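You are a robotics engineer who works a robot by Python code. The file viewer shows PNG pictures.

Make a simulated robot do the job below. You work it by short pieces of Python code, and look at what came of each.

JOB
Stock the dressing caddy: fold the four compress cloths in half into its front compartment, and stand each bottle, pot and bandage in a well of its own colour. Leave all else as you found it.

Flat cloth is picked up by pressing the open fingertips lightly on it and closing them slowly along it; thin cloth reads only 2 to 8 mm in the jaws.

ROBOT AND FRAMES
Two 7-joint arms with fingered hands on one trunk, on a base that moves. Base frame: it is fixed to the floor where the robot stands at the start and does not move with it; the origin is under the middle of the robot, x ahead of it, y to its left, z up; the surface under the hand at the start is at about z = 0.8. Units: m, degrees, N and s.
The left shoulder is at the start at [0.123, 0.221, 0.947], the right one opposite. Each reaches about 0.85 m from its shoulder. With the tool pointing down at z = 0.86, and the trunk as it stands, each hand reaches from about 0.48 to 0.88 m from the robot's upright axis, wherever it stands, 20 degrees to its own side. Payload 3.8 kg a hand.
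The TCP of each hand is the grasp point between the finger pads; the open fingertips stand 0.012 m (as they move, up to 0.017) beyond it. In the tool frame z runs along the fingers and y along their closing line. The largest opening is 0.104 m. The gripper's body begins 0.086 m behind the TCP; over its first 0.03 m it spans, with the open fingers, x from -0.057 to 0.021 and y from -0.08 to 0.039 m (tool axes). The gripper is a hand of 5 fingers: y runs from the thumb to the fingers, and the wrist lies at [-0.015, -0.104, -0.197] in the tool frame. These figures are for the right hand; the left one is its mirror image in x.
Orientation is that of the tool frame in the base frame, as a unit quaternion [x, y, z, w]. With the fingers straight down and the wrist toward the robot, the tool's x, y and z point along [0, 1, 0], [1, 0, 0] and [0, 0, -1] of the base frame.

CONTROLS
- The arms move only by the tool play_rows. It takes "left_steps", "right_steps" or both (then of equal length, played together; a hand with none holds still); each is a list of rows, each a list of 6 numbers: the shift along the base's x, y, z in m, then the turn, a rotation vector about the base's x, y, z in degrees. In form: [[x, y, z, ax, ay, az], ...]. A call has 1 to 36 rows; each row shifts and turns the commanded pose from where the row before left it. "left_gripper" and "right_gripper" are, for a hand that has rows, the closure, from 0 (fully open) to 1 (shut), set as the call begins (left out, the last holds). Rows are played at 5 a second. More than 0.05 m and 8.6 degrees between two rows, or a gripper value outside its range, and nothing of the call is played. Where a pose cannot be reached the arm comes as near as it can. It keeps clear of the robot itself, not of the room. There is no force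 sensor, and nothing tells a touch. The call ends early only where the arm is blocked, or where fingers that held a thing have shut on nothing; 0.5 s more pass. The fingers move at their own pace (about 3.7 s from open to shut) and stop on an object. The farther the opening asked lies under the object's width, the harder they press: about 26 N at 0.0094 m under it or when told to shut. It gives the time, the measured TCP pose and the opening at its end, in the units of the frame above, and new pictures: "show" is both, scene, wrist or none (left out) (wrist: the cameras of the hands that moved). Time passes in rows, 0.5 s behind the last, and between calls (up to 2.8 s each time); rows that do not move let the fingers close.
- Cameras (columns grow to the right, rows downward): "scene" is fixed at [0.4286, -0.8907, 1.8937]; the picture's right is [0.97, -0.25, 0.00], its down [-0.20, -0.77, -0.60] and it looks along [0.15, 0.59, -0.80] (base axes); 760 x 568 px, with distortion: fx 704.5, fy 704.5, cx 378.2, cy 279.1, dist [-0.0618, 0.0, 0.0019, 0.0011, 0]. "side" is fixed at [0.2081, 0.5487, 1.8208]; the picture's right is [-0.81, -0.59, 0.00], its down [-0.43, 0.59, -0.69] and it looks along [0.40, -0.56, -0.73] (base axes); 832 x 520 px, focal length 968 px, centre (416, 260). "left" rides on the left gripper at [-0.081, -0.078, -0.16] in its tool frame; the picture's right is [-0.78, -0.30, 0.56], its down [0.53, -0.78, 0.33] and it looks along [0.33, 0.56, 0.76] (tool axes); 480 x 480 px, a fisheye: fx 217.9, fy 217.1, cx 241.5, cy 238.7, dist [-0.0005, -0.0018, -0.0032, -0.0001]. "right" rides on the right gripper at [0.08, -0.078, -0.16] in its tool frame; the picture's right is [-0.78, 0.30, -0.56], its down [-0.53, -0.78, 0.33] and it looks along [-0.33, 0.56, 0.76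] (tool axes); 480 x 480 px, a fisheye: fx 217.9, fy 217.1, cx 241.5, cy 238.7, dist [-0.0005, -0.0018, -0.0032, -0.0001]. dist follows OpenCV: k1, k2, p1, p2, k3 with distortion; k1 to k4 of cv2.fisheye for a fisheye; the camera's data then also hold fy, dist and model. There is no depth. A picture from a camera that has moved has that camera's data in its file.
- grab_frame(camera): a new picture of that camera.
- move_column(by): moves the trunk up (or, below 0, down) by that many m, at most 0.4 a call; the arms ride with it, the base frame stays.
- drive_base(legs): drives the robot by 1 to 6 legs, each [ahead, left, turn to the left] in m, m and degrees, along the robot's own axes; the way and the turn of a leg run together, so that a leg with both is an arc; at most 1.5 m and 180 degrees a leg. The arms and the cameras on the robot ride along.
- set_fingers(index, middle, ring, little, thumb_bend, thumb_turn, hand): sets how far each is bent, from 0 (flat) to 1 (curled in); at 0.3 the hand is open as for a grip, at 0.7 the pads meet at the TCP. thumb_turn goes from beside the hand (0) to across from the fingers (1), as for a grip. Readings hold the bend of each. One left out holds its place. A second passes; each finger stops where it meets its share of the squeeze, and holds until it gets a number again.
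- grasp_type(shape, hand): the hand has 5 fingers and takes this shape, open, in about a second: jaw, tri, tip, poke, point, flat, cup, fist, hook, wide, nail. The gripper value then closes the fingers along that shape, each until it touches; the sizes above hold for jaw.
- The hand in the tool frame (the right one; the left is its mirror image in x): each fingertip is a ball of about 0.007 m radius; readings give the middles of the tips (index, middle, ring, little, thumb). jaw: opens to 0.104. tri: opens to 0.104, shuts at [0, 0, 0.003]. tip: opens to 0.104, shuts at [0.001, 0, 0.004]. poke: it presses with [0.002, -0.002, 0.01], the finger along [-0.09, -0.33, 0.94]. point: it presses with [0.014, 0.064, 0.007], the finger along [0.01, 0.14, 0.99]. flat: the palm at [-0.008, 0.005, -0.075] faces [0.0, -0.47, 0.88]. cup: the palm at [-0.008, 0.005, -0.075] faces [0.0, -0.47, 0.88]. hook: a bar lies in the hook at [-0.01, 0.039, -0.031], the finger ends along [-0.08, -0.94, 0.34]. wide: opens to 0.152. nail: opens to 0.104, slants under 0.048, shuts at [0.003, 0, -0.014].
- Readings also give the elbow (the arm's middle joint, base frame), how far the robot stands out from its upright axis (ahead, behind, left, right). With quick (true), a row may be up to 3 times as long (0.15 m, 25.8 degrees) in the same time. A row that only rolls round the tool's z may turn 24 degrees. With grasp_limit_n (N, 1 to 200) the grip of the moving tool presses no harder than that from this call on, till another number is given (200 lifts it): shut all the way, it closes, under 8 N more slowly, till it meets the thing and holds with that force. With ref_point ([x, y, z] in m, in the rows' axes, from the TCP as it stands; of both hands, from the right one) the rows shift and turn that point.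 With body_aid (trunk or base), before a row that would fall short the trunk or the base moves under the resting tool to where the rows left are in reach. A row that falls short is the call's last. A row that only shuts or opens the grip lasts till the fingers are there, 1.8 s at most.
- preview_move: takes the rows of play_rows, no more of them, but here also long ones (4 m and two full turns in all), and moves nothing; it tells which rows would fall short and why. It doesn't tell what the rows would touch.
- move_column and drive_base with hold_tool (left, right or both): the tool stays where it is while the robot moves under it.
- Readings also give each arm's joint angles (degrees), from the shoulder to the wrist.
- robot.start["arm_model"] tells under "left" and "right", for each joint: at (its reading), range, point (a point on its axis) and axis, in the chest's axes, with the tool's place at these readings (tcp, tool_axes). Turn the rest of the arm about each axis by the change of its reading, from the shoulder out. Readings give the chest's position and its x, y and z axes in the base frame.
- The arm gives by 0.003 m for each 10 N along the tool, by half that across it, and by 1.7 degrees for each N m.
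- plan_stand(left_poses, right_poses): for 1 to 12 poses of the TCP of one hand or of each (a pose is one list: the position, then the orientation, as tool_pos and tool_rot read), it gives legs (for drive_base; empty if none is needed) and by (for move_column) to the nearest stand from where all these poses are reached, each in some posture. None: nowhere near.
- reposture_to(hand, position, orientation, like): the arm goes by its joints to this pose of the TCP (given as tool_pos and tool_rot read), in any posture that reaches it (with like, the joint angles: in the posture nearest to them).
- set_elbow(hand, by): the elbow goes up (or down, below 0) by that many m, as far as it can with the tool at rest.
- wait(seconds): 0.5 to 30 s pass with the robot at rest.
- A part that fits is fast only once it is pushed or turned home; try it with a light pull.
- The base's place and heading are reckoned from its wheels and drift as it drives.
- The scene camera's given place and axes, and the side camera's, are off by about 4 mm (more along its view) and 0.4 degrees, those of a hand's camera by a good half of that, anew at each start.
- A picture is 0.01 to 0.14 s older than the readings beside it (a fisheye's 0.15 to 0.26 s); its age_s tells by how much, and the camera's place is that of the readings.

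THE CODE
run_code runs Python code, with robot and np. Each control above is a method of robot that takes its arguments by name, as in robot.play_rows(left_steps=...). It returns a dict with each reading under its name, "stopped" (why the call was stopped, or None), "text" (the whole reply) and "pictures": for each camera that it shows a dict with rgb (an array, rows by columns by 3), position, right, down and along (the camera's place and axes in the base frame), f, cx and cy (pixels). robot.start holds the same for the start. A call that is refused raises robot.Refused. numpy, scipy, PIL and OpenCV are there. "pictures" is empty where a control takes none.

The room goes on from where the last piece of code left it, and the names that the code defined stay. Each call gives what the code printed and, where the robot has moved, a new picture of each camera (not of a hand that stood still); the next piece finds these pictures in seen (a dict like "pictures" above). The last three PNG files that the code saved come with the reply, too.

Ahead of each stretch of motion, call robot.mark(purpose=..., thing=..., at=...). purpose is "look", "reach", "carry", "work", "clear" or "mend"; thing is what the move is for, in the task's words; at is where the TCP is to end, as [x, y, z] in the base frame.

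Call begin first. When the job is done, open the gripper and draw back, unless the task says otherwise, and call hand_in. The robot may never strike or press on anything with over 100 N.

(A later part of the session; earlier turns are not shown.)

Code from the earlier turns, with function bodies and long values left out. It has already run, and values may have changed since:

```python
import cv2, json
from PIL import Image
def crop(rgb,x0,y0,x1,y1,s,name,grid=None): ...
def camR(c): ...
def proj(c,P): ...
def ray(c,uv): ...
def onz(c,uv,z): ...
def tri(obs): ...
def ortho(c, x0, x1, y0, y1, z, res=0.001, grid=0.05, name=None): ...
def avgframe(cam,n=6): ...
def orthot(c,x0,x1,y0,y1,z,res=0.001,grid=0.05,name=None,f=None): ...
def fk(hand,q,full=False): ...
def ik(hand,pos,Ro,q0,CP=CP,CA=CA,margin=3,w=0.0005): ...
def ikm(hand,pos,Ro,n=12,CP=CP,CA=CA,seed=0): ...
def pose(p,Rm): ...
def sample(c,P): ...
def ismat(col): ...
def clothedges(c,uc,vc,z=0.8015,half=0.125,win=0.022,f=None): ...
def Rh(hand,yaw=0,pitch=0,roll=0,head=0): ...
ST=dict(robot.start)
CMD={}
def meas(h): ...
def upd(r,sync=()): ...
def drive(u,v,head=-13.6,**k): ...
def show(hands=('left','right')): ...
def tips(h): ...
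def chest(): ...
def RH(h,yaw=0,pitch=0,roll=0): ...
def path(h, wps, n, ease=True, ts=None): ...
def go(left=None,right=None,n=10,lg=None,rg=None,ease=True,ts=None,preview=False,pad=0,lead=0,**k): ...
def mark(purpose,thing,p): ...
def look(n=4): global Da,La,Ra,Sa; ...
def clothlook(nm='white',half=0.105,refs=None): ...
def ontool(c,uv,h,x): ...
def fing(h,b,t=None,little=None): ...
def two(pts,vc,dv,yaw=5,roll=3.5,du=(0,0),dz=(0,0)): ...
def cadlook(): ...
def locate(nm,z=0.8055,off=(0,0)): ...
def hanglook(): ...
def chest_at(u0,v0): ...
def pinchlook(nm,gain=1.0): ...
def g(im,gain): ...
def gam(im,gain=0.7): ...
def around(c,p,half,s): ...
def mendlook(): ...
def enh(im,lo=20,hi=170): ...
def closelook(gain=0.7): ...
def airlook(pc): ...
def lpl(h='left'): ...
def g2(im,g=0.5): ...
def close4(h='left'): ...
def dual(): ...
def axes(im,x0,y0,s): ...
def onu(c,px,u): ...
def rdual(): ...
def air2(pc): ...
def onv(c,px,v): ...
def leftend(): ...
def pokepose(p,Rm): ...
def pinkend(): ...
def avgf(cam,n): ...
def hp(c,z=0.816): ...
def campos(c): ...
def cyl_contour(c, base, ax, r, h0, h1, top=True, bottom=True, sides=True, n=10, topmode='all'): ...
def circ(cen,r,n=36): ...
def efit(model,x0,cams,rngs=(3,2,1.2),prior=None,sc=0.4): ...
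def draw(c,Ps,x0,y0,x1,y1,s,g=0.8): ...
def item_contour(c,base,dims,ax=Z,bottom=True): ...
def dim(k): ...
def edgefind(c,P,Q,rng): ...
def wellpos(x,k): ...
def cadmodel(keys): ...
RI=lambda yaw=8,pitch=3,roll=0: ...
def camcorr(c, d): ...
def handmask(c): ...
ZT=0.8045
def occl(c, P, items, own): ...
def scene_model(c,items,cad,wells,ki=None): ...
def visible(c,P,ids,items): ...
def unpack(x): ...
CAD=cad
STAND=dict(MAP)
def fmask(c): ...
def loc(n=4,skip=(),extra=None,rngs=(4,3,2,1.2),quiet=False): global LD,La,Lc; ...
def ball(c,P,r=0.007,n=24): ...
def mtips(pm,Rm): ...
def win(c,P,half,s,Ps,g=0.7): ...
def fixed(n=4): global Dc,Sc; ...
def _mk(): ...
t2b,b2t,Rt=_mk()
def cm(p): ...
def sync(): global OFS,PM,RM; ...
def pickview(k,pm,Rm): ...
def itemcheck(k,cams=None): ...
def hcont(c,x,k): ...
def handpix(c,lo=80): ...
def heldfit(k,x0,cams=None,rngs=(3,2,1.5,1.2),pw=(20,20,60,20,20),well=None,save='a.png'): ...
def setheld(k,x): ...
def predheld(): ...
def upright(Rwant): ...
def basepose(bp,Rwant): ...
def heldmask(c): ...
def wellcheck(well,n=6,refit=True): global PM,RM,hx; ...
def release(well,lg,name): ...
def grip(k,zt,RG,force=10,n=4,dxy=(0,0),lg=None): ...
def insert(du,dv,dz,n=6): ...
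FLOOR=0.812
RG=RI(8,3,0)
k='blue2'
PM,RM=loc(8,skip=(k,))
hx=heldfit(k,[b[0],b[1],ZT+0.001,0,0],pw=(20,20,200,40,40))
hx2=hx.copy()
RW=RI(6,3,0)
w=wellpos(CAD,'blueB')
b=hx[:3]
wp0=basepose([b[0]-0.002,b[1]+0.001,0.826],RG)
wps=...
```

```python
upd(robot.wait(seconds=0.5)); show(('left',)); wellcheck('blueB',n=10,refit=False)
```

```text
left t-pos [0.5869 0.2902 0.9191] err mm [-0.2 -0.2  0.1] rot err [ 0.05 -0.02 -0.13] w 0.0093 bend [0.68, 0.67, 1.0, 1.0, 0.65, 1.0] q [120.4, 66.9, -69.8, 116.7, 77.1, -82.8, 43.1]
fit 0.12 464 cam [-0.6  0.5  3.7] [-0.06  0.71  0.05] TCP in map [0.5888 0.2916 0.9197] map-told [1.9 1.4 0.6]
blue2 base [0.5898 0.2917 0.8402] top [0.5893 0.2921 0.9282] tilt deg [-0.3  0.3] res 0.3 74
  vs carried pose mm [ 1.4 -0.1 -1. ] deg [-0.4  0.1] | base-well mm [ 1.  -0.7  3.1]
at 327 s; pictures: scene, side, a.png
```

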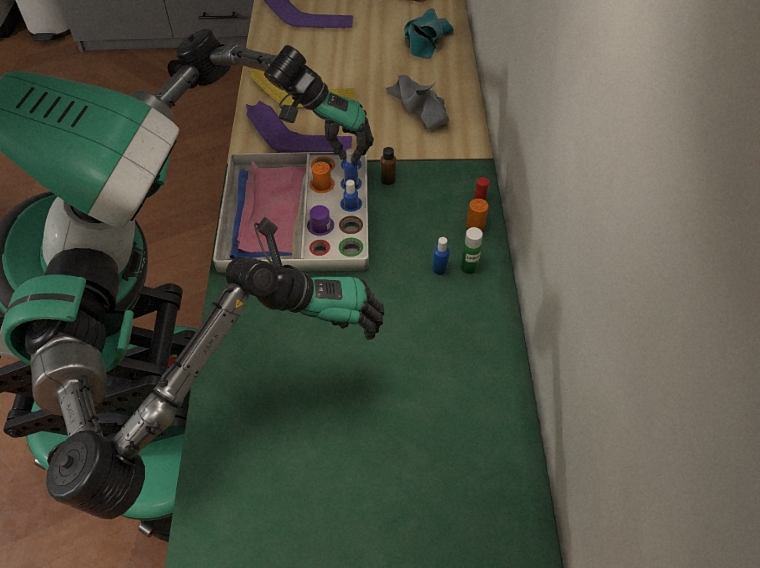

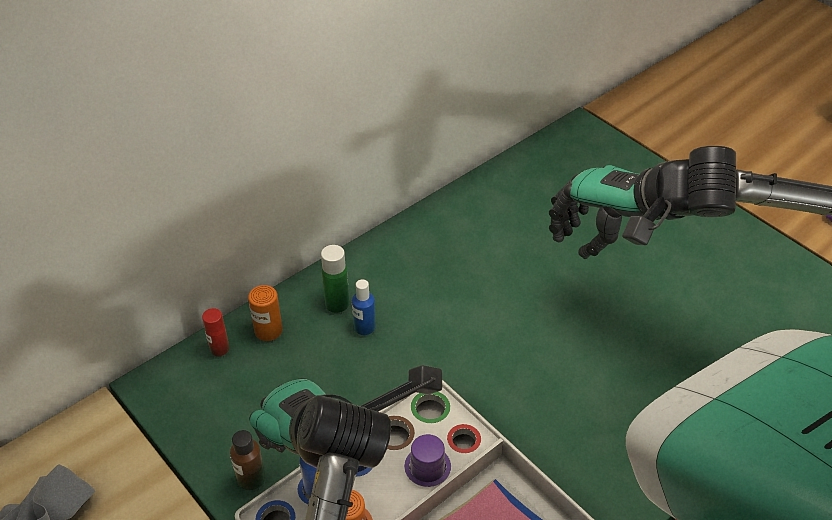

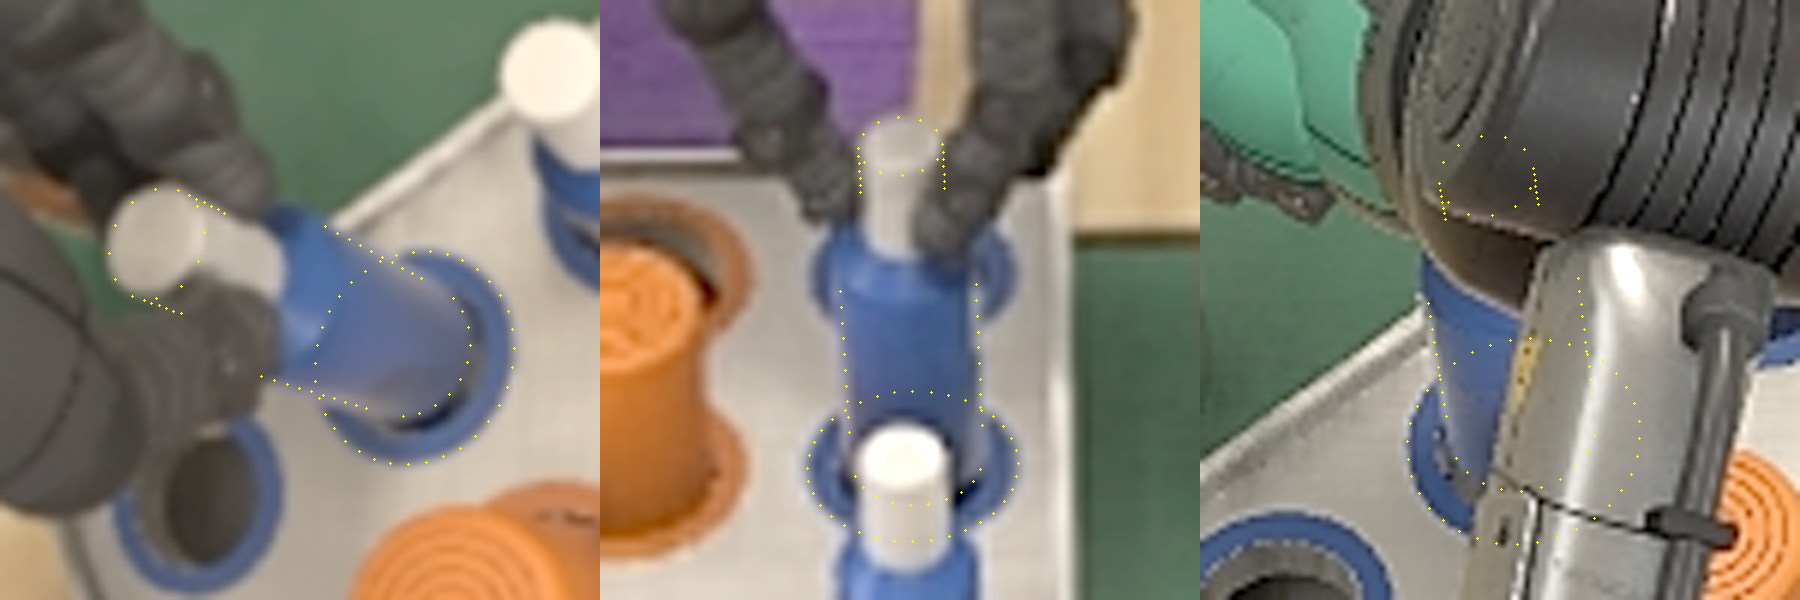

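```python
insert(-0.0007,0.0006,0.030)
wellcheck('blueB',n=6,refit=False)
# check the approach to the red one
k='red'; b=STAND[k]; OFS0=np.array([0.002,0.0014,0.0003])
for pitch,yaw in((18,8),(20,8),(20,16),(22,12)):
    Rr=RI(yaw,pitch,0)
    # hand envelope: fingers' backs
    print(pitch,yaw,b2t(Rr@np.array([0,0,1.])).round(3),b2t(Rr@np.array([0,1.,0])).round(3))
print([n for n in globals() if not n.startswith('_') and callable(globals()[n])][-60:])
```

```text
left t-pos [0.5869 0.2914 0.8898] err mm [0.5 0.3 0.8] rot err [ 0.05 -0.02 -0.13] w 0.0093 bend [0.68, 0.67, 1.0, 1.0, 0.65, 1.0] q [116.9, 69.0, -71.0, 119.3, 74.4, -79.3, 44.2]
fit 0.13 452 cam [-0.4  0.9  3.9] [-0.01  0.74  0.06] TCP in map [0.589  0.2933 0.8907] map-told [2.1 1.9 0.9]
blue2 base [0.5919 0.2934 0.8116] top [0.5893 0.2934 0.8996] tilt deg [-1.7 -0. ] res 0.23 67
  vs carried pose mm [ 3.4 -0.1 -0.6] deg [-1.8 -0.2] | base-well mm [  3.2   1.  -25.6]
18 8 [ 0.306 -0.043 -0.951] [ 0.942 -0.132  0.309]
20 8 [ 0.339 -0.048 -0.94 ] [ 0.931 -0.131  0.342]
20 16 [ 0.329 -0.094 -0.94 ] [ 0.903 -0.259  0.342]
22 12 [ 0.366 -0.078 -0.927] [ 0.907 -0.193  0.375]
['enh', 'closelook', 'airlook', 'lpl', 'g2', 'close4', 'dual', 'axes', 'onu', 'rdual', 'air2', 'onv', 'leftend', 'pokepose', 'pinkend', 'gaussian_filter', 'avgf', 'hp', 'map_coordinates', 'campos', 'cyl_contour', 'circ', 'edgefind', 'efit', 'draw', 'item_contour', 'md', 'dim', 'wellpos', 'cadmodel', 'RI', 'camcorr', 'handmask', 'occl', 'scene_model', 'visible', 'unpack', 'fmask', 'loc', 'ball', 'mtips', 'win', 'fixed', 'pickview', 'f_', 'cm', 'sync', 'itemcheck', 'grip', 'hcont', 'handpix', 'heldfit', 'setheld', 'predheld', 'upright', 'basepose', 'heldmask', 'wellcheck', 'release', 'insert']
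at 328 s; pictures: scene, left, side, a.png
```

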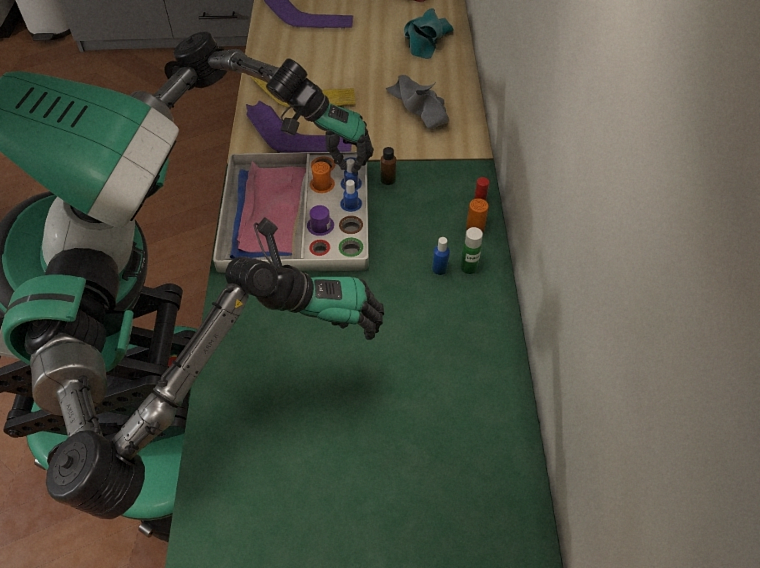

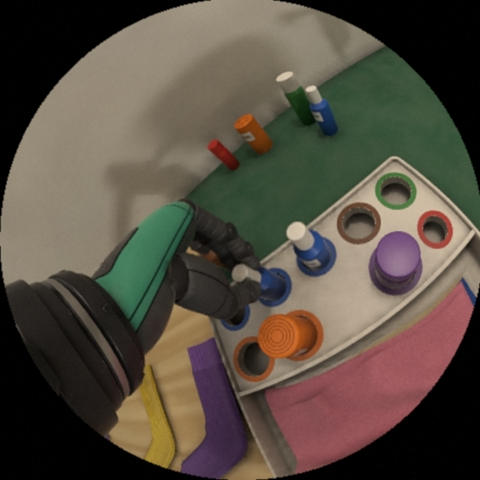

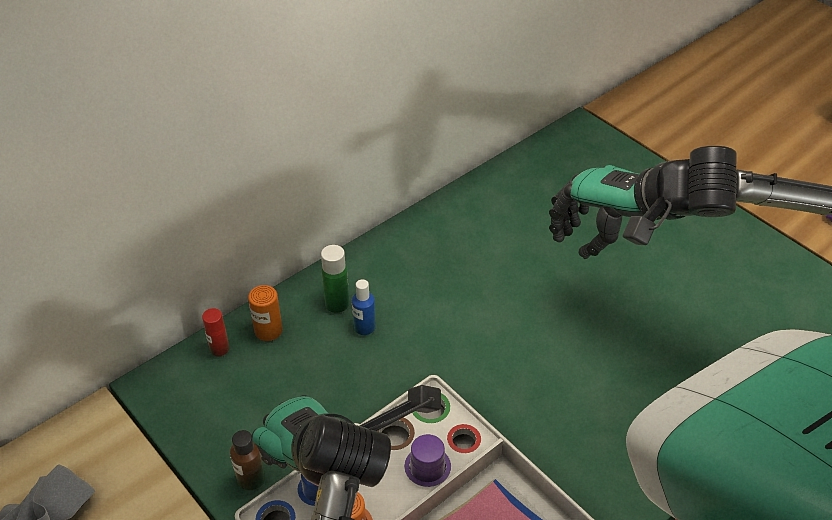

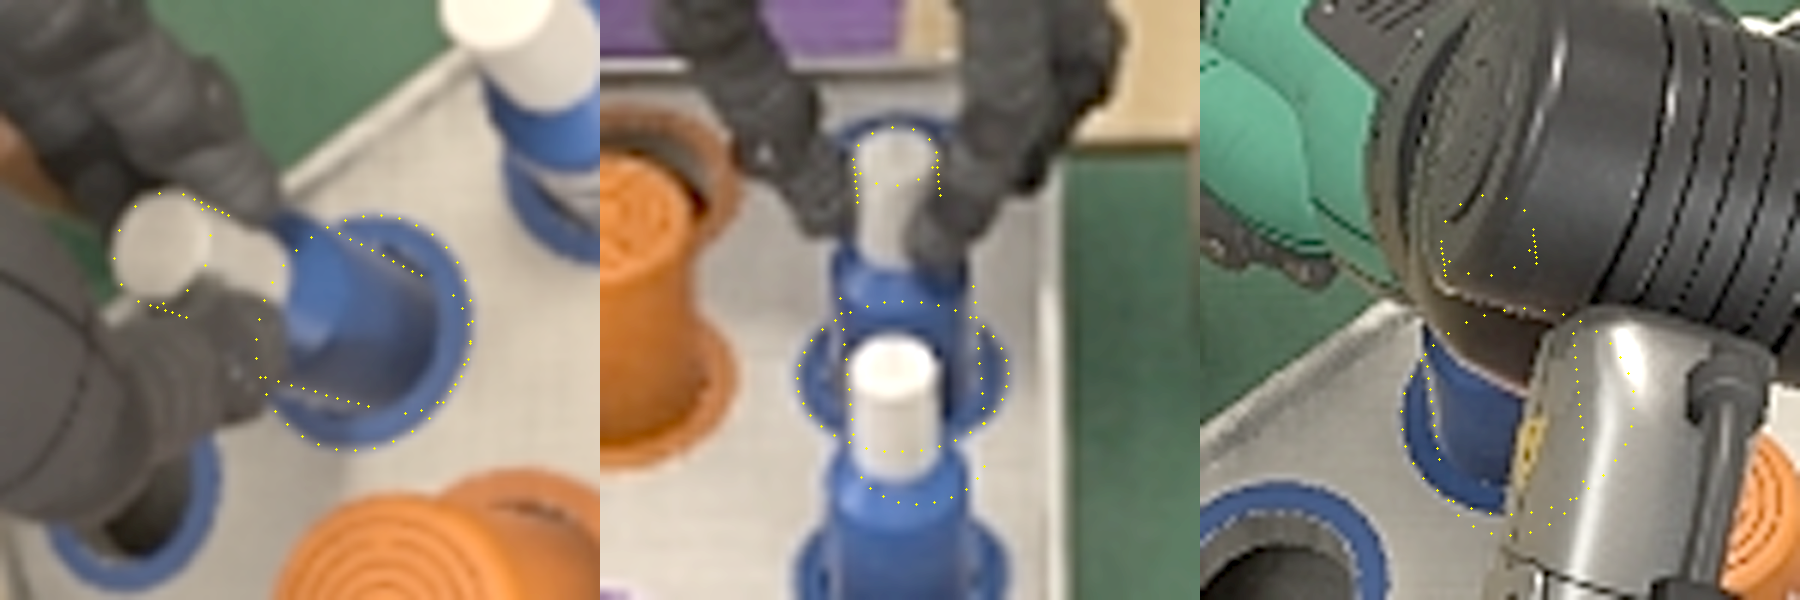

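```python
release('blueB',0.66,'blue bottle')
PM,RM=loc(6); fixed(16); print(ST['left_fingertips'])
# grid in the plane through the middle finger (tool x=+0.009)
def toolgrid(c,x,y0=-0.08,y1=0.08,z0=-0.13,z1=0.02,res=0.0002):
    ys=np.arange(y0,y1,res); zs=np.arange(z0,z1,res); Y,Zz=np.meshgrid(ys,zs)
    P=np.stack([np.full(Y.shape,x),Y,Zz],-1).reshape(-1,3)@RM.T+t2b(PM)
    uv=proj(c,P).reshape(*Y.shape,2).astype(np.float32)
    im=cv2.remap(c['rgb'].astype(np.float32),uv[...,0],uv[...,1],cv2.INTER_CUBIC); im=(255*np.clip(im/200,0,1)**0.7).astype(np.uint8).copy()
    for y in np.arange(y0,y1+1e-6,0.01):
        X=int(round((y-y0)/res)); cv2.line(im,(X,0),(X,im.shape[0]),(255,255,0) if abs(y)<1e-6 else (0,200,255),1); cv2.putText(im,'%d'%round(y*1000),(X+2,12),0,0.4,(255,0,0),1)
    for z in np.arange(z0,z1+1e-6,0.01):
        Yy=int(round((z-z0)/res)); cv2.line(im,(0,Yy),(im.shape[1],Yy),(255,255,0) if abs(z)<1e-6 else (0,200,255),1); cv2.putText(im,'%d'%round(z*1000),(2,Yy-2),0,0.4,(255,0,0),1)
    return im
Image.fromarray(np.hstack([toolgrid(Sc,-0.008),toolgrid(Sc,0.009)])).save('a.png')
ims=[orthot(c,0.84,0.94,0.05,0.45,ZT,res=0.0003,grid=0.01) for c in(Sc,Dc,Lc)]
print([i.shape for i in ims]); Image.fromarray(np.vstack(ims) if ims[0].shape[1]>ims[0].shape[0] else np.hstack(ims)).save('b.png')
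```

```text
released w 0.0348
fit 0.15 472 cam [-0.8  0.5  3.6] [-0.02  0.69  0.05] TCP in map [0.5888 0.2928 0.89  ] map-told [1.7 1.4 0.6]
[[-0.0093, 0.0249, 0.0035], [0.0076, 0.0251, 0.0044], [0.0244, -0.0075, -0.0559], [0.0373, -0.008, -0.063], [0.0, -0.0249, 0.0033]]
[(334, 1334, 3), (334, 1334, 3), (334, 1334, 3)]
at 330 s; pictures: scene, left, side, a.png, b.png
```

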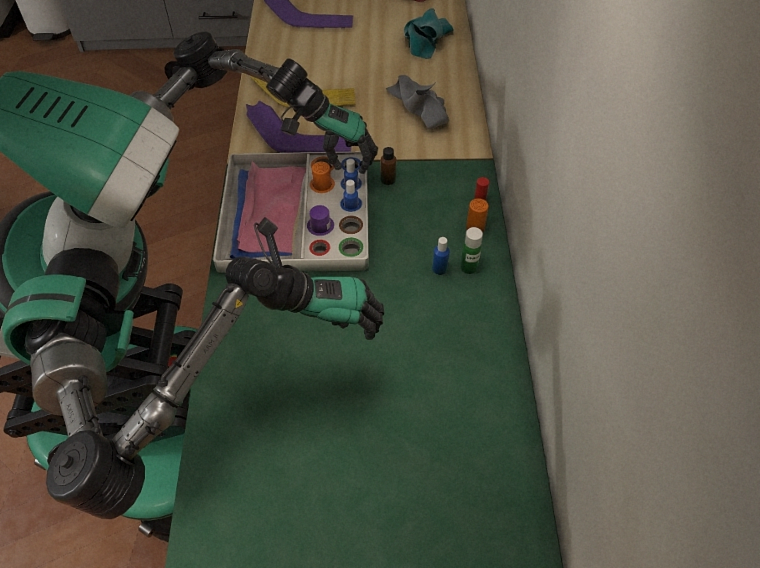

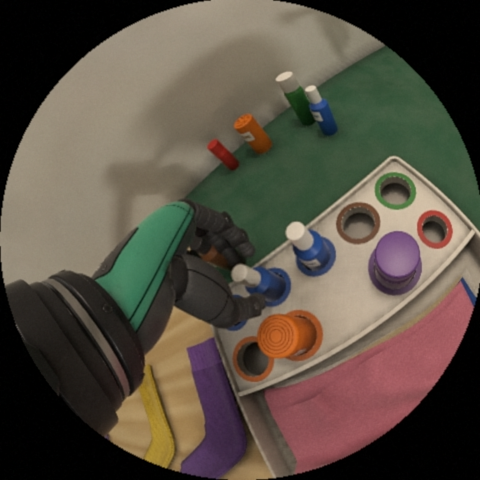

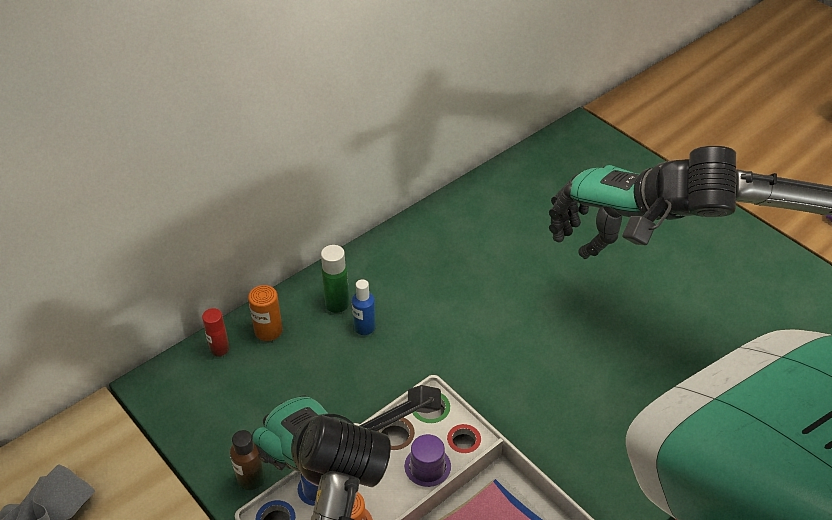

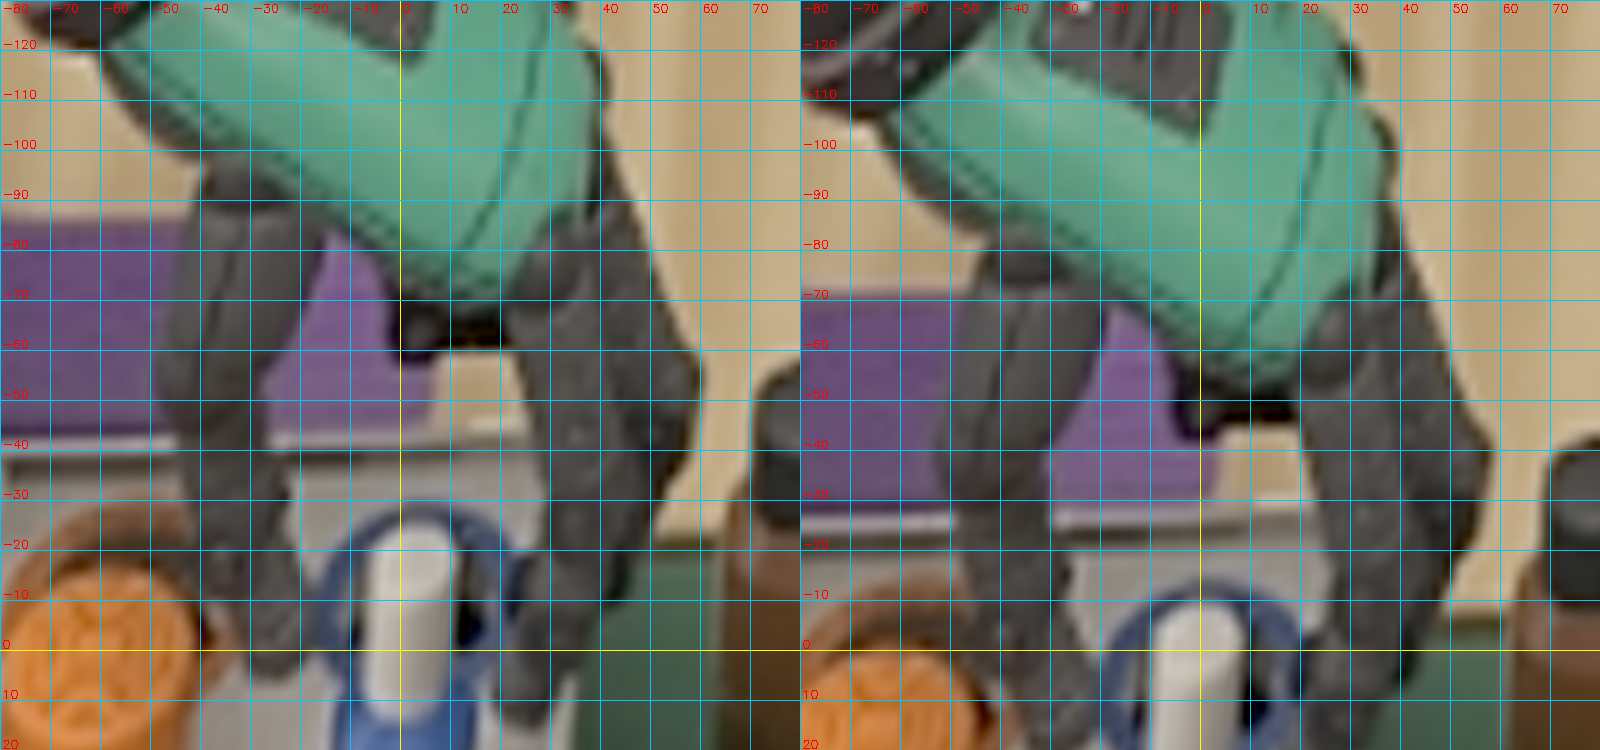

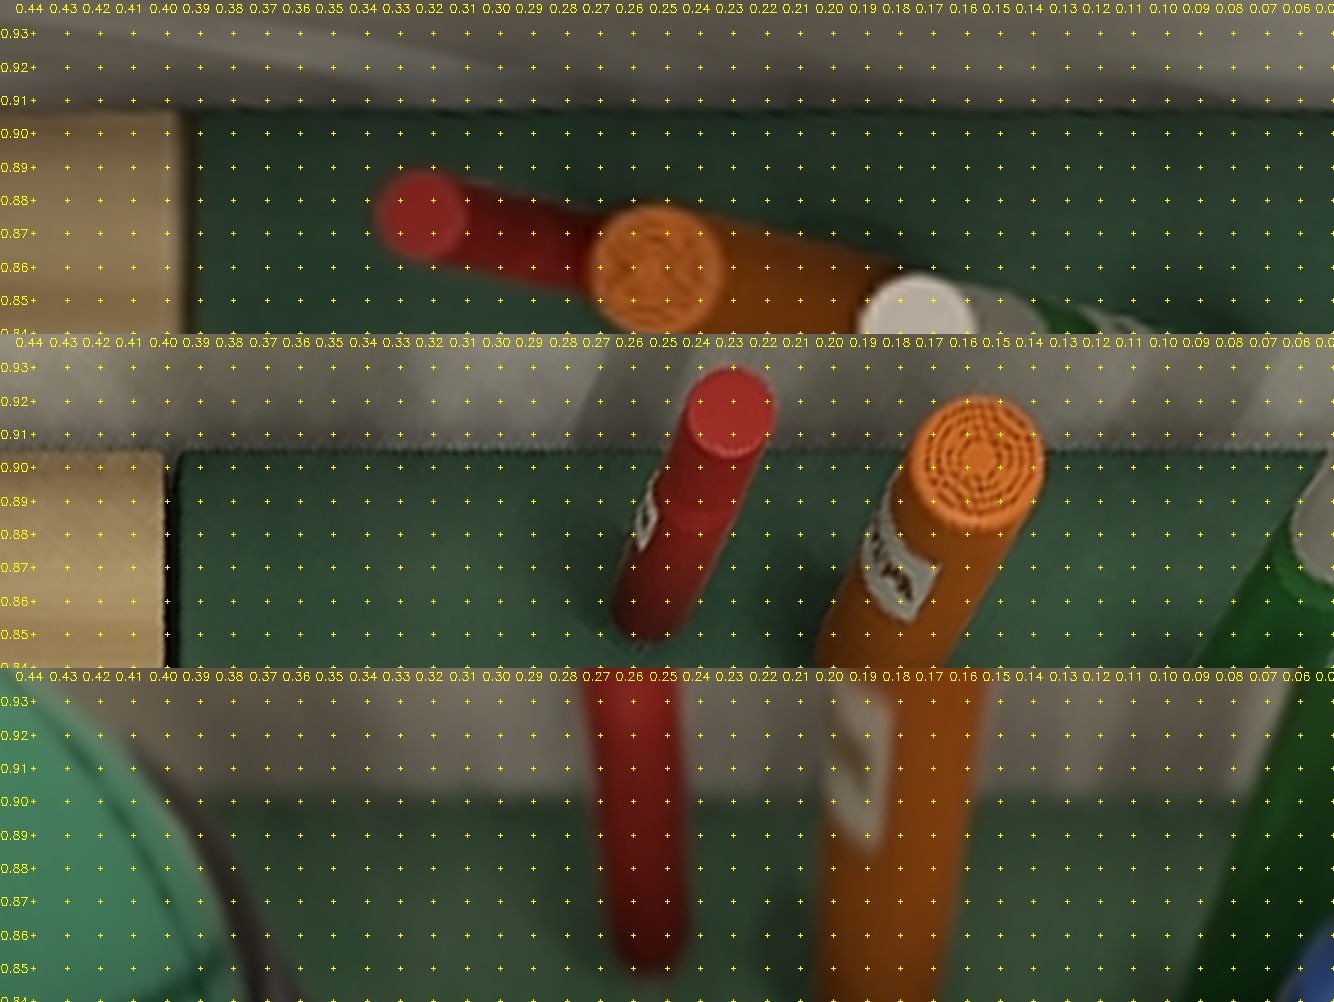

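```python
OFS=np.array([0.002,0.0014,0.0003]); k='red'; b=STAND[k]; c0=b2t(CMD['left'][0]); Rn=CMD['left'][1]
RG=RI(6,22,0); w=wellpos(CAD,'red')
wr=[(c0+[0,0,0.022],Rn),(c0+[0.025,-0.003,0.045],Rn),(cm([0.73,0.272,0.94]),RI(6,14,0)),(cm([b[0]-0.022,b[1]+0.001,0.918]),RG),(cm([b[0]-0.0035,b[1],0.899]),RG)]
go(left=wr,n=18,preview=True)
go(left=wr+[(cm([b[0]-0.003,b[1],0.861]),RG),(cm([b[0]-0.01,b[1],0.90]),RG),(cm([0.7,0.17,0.93]),RG),(cm([w[0],w[1],0.92]),RI(8,22,0)),(cm([w[0],w[1],0.868]),RI(8,22,0))],n=36,preview=True)
```

```text
left max row [0.023 2.633]
every row is in reach
left fingertips at the last pose, as now bent (base frame): [[0.91, 0.029, 0.904], [0.916, 0.045, 0.904], [0.872, 0.078, 0.947], [0.873, 0.091, 0.953], [0.868, 0.053, 0.885]]
left max row [0.04  2.496]
every row is in reach
left fingertips at the last pose, as now bent (base frame): [[0.558, -0.027, 0.873], [0.564, -0.012, 0.873], [0.522, 0.023, 0.916], [0.523, 0.036, 0.922], [0.517, -0.001, 0.854]]
at 330 s; pictures: scene, side
```

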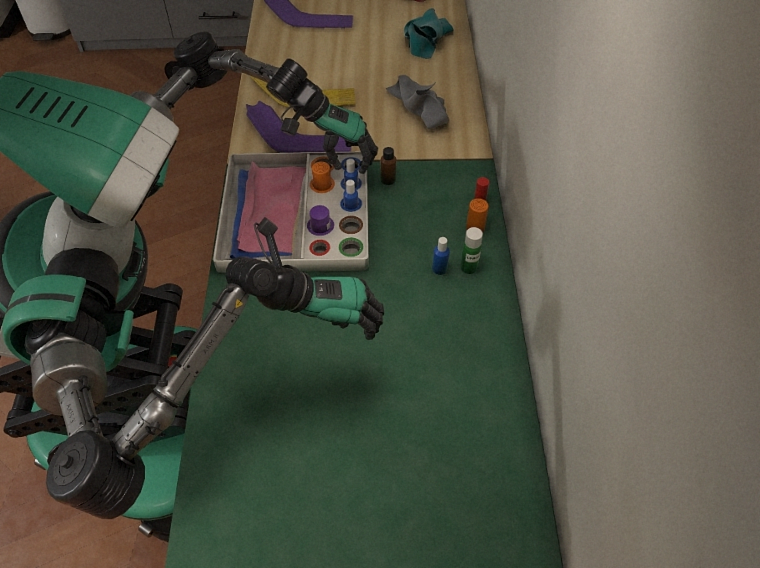

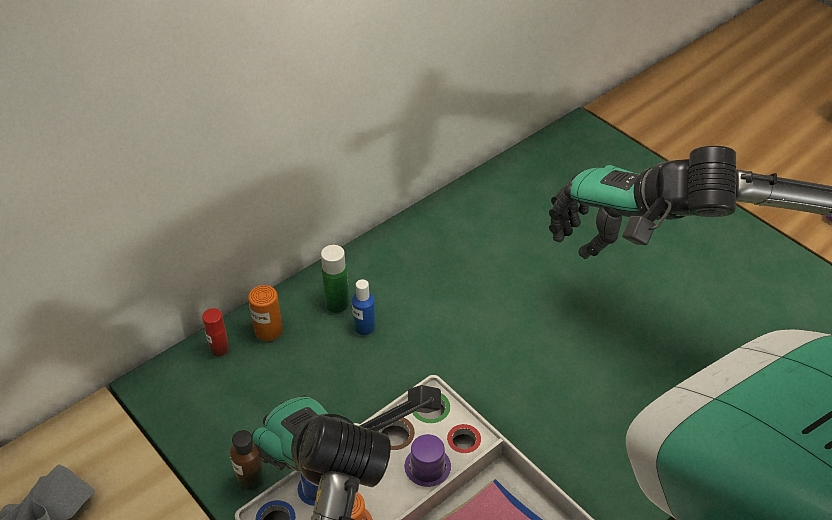

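```python
mark('reach','red bottle',cm([b[0]-0.003,b[1],0.861]))
go(left=wr,n=18,pad=1)
show(('left',)); PM,RM=loc(8); sync(); pickview(k,PM,RM); itemcheck(k); itemcheck('blue2'); print(mtips(PM,RM).round(4))
Image.fromarray(np.hstack([toolgrid(Sc,0.009)])).save('b.png')
```

```text
left t-pos [0.8546 0.2537 0.8983] err mm [ 0.5  0.1 -0.4] rot err [-0.17 -0.02 -0.01] w 0.0348 bend [0.56, 0.57, 0.95, 0.96, 0.56, 1.0] q [115.2, 32.5, -75.8, 62.8, 58.4, -50.4, 29.8]
fit 0.25 168 cam [-2.4 -0.7  2. ] [-0.07  0.53  0.28] TCP in map [0.8557 0.2544 0.8987] map-told [1.  0.8 0.4]
  red left [-0.1 -0. ] 0.19 43 |  red scene [-1.  -0.9] 0.25 50 |  red side [-0.6  0. ] 0.27 43 |
  blue2 left [0. 0.] 0.0 2 |  blue2 scene [0.6 0.3] 0.15 45 |  blue2 side [0.  0.8] 0.34 53 |
[[0.8791 0.2428 0.9046]
 [0.8813 0.2595 0.9038]
 [0.8308 0.2817 0.9478]
 [0.8291 0.2934 0.9533]
 [0.8338 0.2566 0.8865]]
at 334 s; pictures: scene, left, side, a.png, b.png
```

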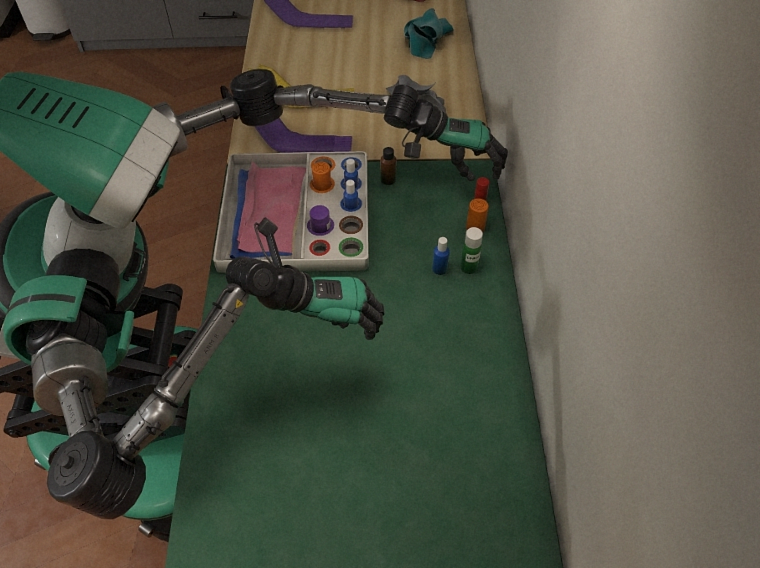

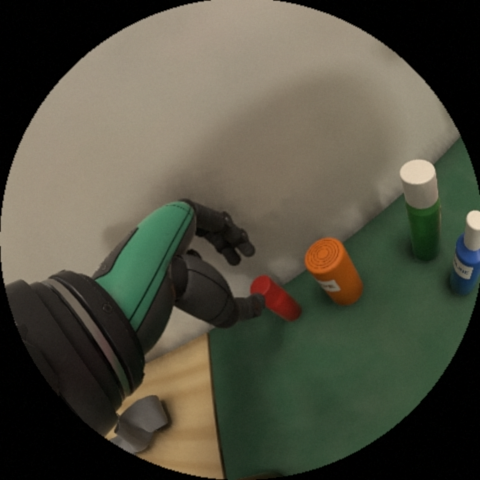

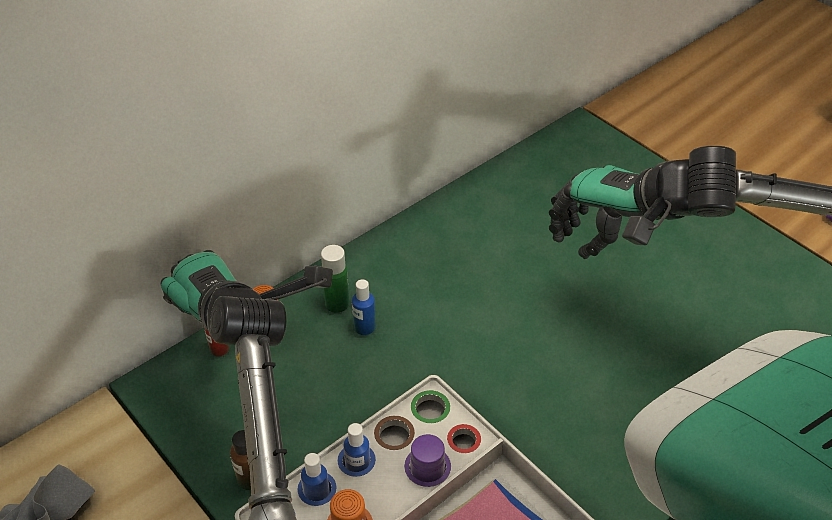

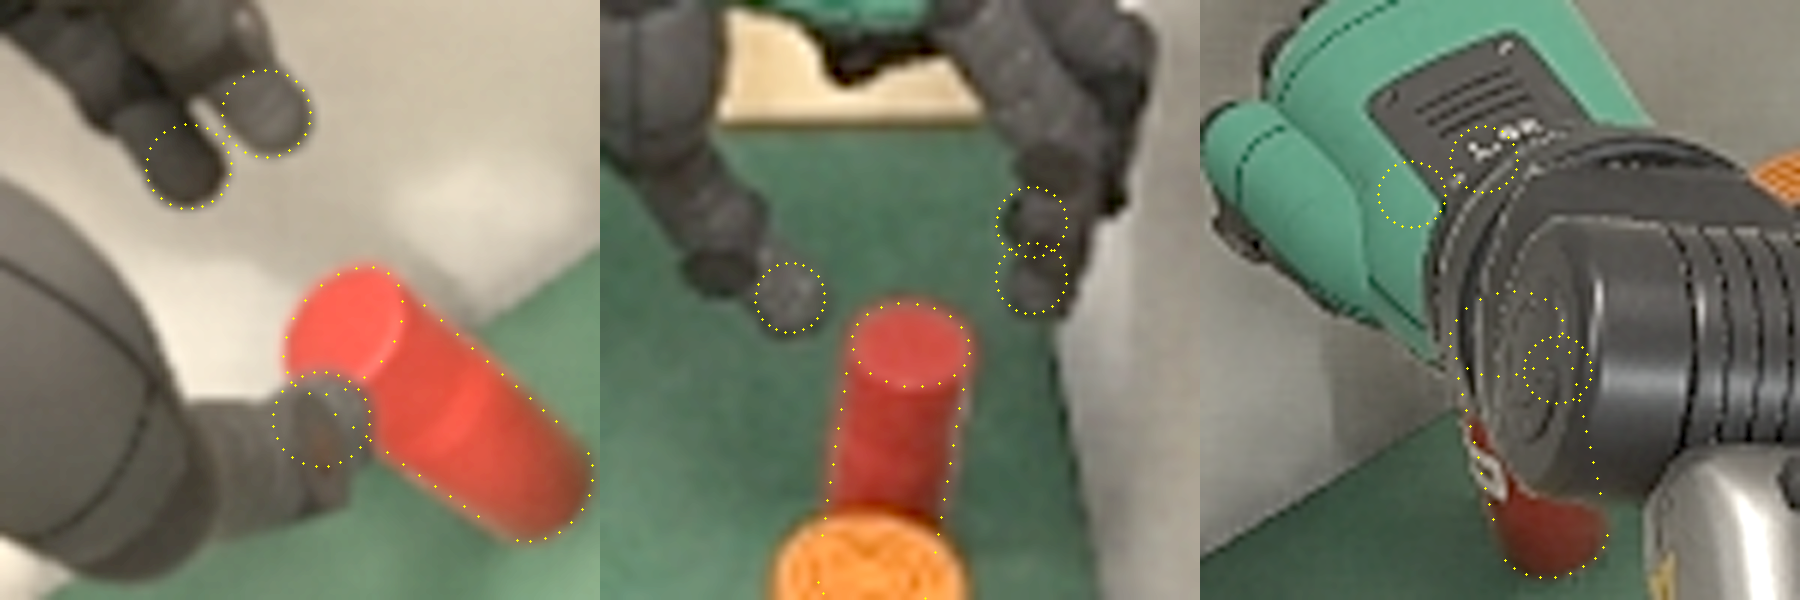

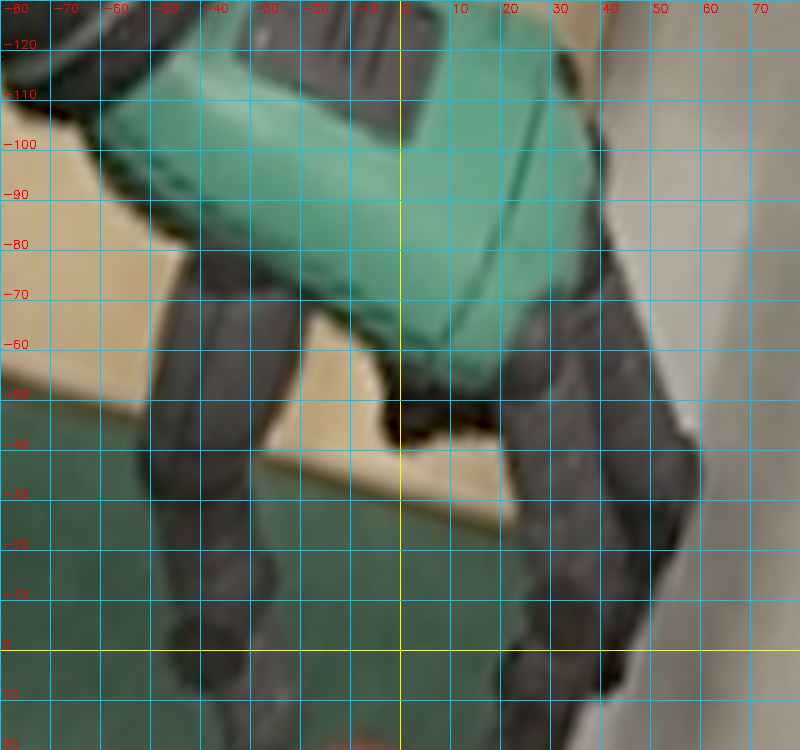

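```python
k='red'
grip(k,0.861,RG,force=10,n=6,dxy=(-0.003,0.0008))
PM,RM=loc(8,skip=(k,)); sync(); fixed(8); b=STAND[k]
hx=heldfit(k,[b[0],b[1],ZT+0.001,0,0],pw=(20,20,200,20,20),rngs=(5,3,2,1.5,1.2)); print(mtips(PM,RM).round(4))
```

```text
left t-pos [0.8557 0.2551 0.8602] err mm [ 0.7  0.1 -0.8] rot err [-0.17 -0.02 -0.01] w 0.0206 bend [0.63, 0.64, 0.98, 1.0, 0.62, 1.0] q [111.4, 33.6, -76.2, 64.4, 55.3, -47.4, 32.3]
[[-0.0089, 0.0162, 0.0039], [0.0086, 0.0156, 0.004], [0.0247, -0.0073, -0.0601], [0.0359, -0.008, -0.067], [-0.0003, -0.0181, 0.0033]]
fit 0.25 108 cam [-0.5  1.1  0.8] [-0.36  0.77 -0.37] TCP in map [0.8589 0.2553 0.8585] map-told [ 3.2  0.3 -1.7]
red base [0.8613 0.2546 0.8064] top [0.8567 0.2529 0.8757] tilt deg [-3.7 -1.3] res 0.24 84
[[0.8743 0.2447 0.8608]
 [0.8757 0.2621 0.8603]
 [0.8332 0.2836 0.9115]
 [0.8313 0.2952 0.9176]
 [0.8433 0.2567 0.8488]]
at 337 s; pictures: scene, left, side, a.png
```

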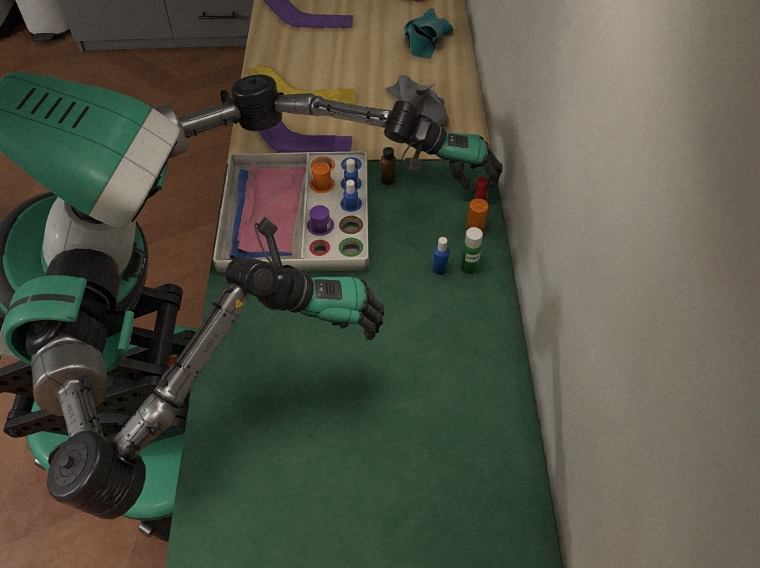

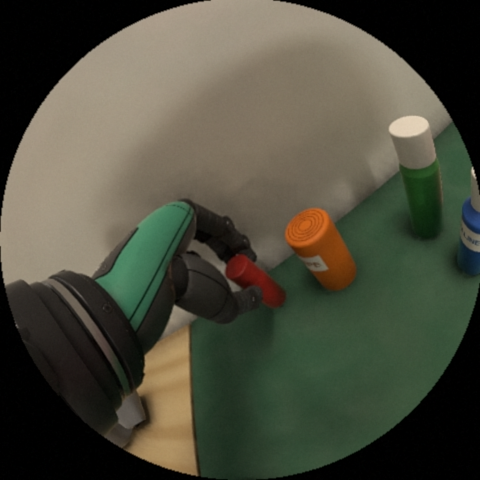

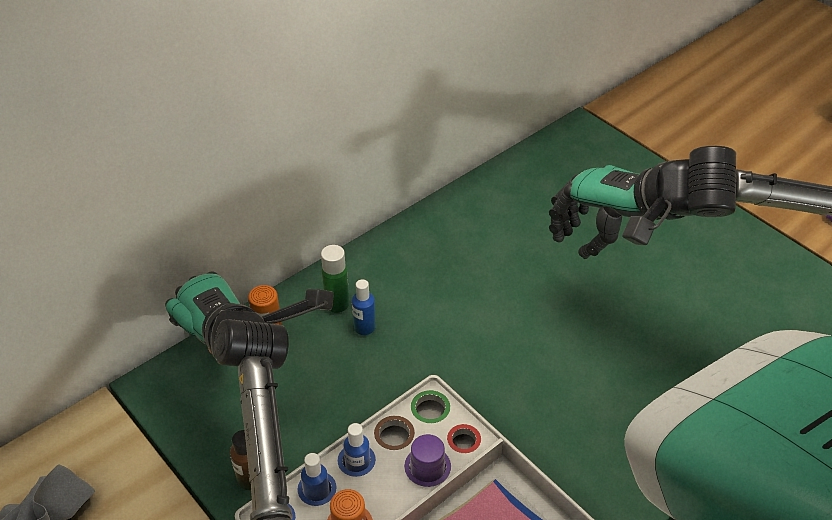

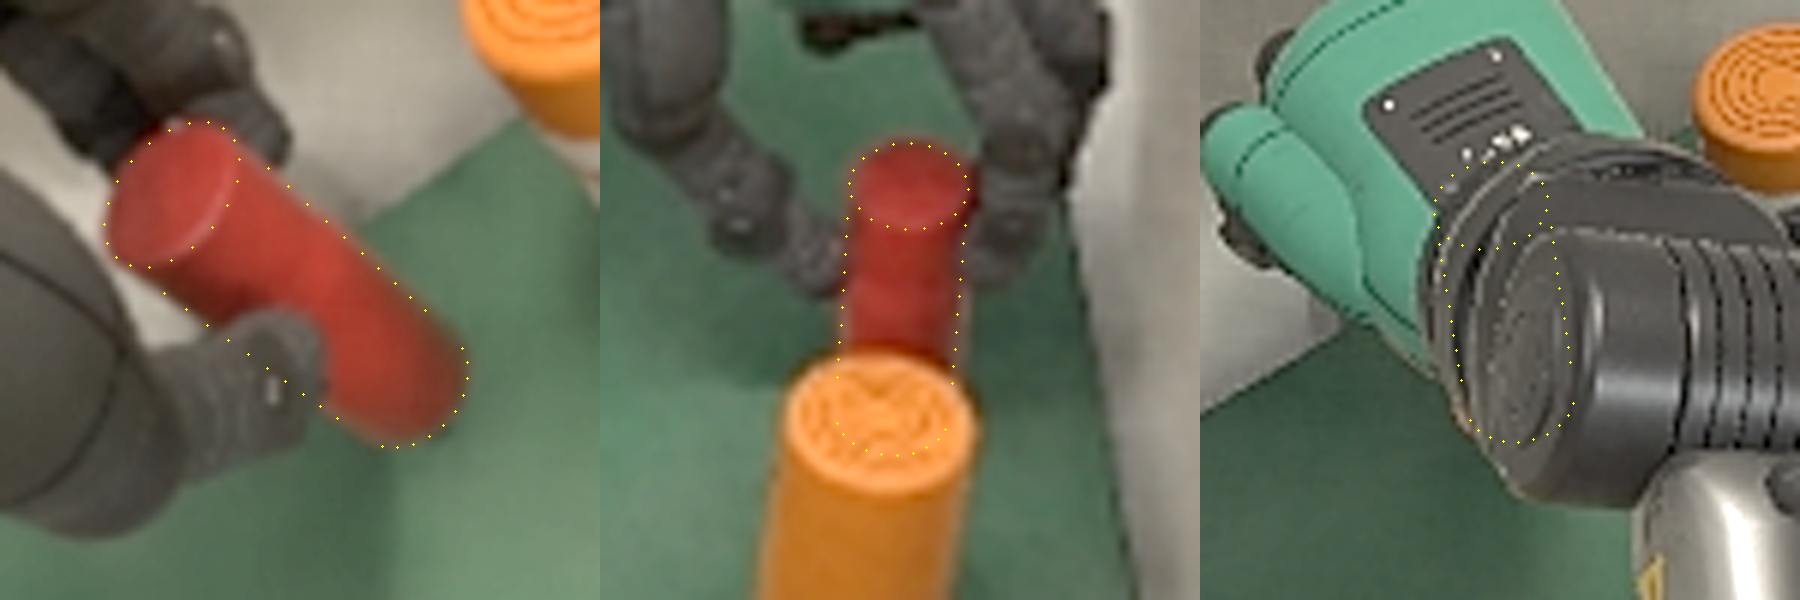

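```python
setheld(k,hx); HM=heldmask(Lc); del STAND[k]
RW=RI(8,22,0); w=wellpos(CAD,'red'); b=hx[:3]; c0=b2t(CMD['left'][0])
wp0=(c0+[-0.004,0,0.018],RG)
OFS=np.array([0.002,0.0014,0.0003]); RM=CMD['left'][1]@(meas('left')[1].T@RM)
wps=[wp0,basepose([0.80,0.243,0.855],RG),basepose([0.68,0.165,0.872],RW),basepose([0.58,0.122,0.872],RW),basepose([w[0]+0.006,w[1],0.863],RW),basepose([w[0],w[1],0.8445],RW)]
mark('carry','red bottle',basepose([w[0],w[1],FLOOR],RW)[0])
go(left=wps,n=22,pad=1); show(('left',))
wellcheck('red',n=10,refit=False)
```

```text
left t-pos [0.5266 0.119  0.8954] err mm [ 0.4  0.4 -0.9] rot err [-0.12  0.02  0.08] w 0.02 bend [0.64, 0.64, 1.0, 1.0, 0.62, 1.0] q [118.5, 47.7, -73.6, 137.2, 52.8, -89.8, 78.9]
fit 0.18 200 cam [-1.7  0.6  4.6] [-0.11  0.91  0.02] TCP in map [0.5277 0.12   0.8971] map-told [1.1 1.1 1.7]
red base [0.5279 0.1174 0.844 ] top [0.5269 0.1181 0.9135] tilt deg [-0.8  0.6] res 0.25 86
  vs carried pose mm [ 1.4 -0.8 -1. ] deg [-0.9  0.7] | base-well mm [ 0.7 -0.6  6.9]
at 342 s; pictures: scene, left, side, a.png
```

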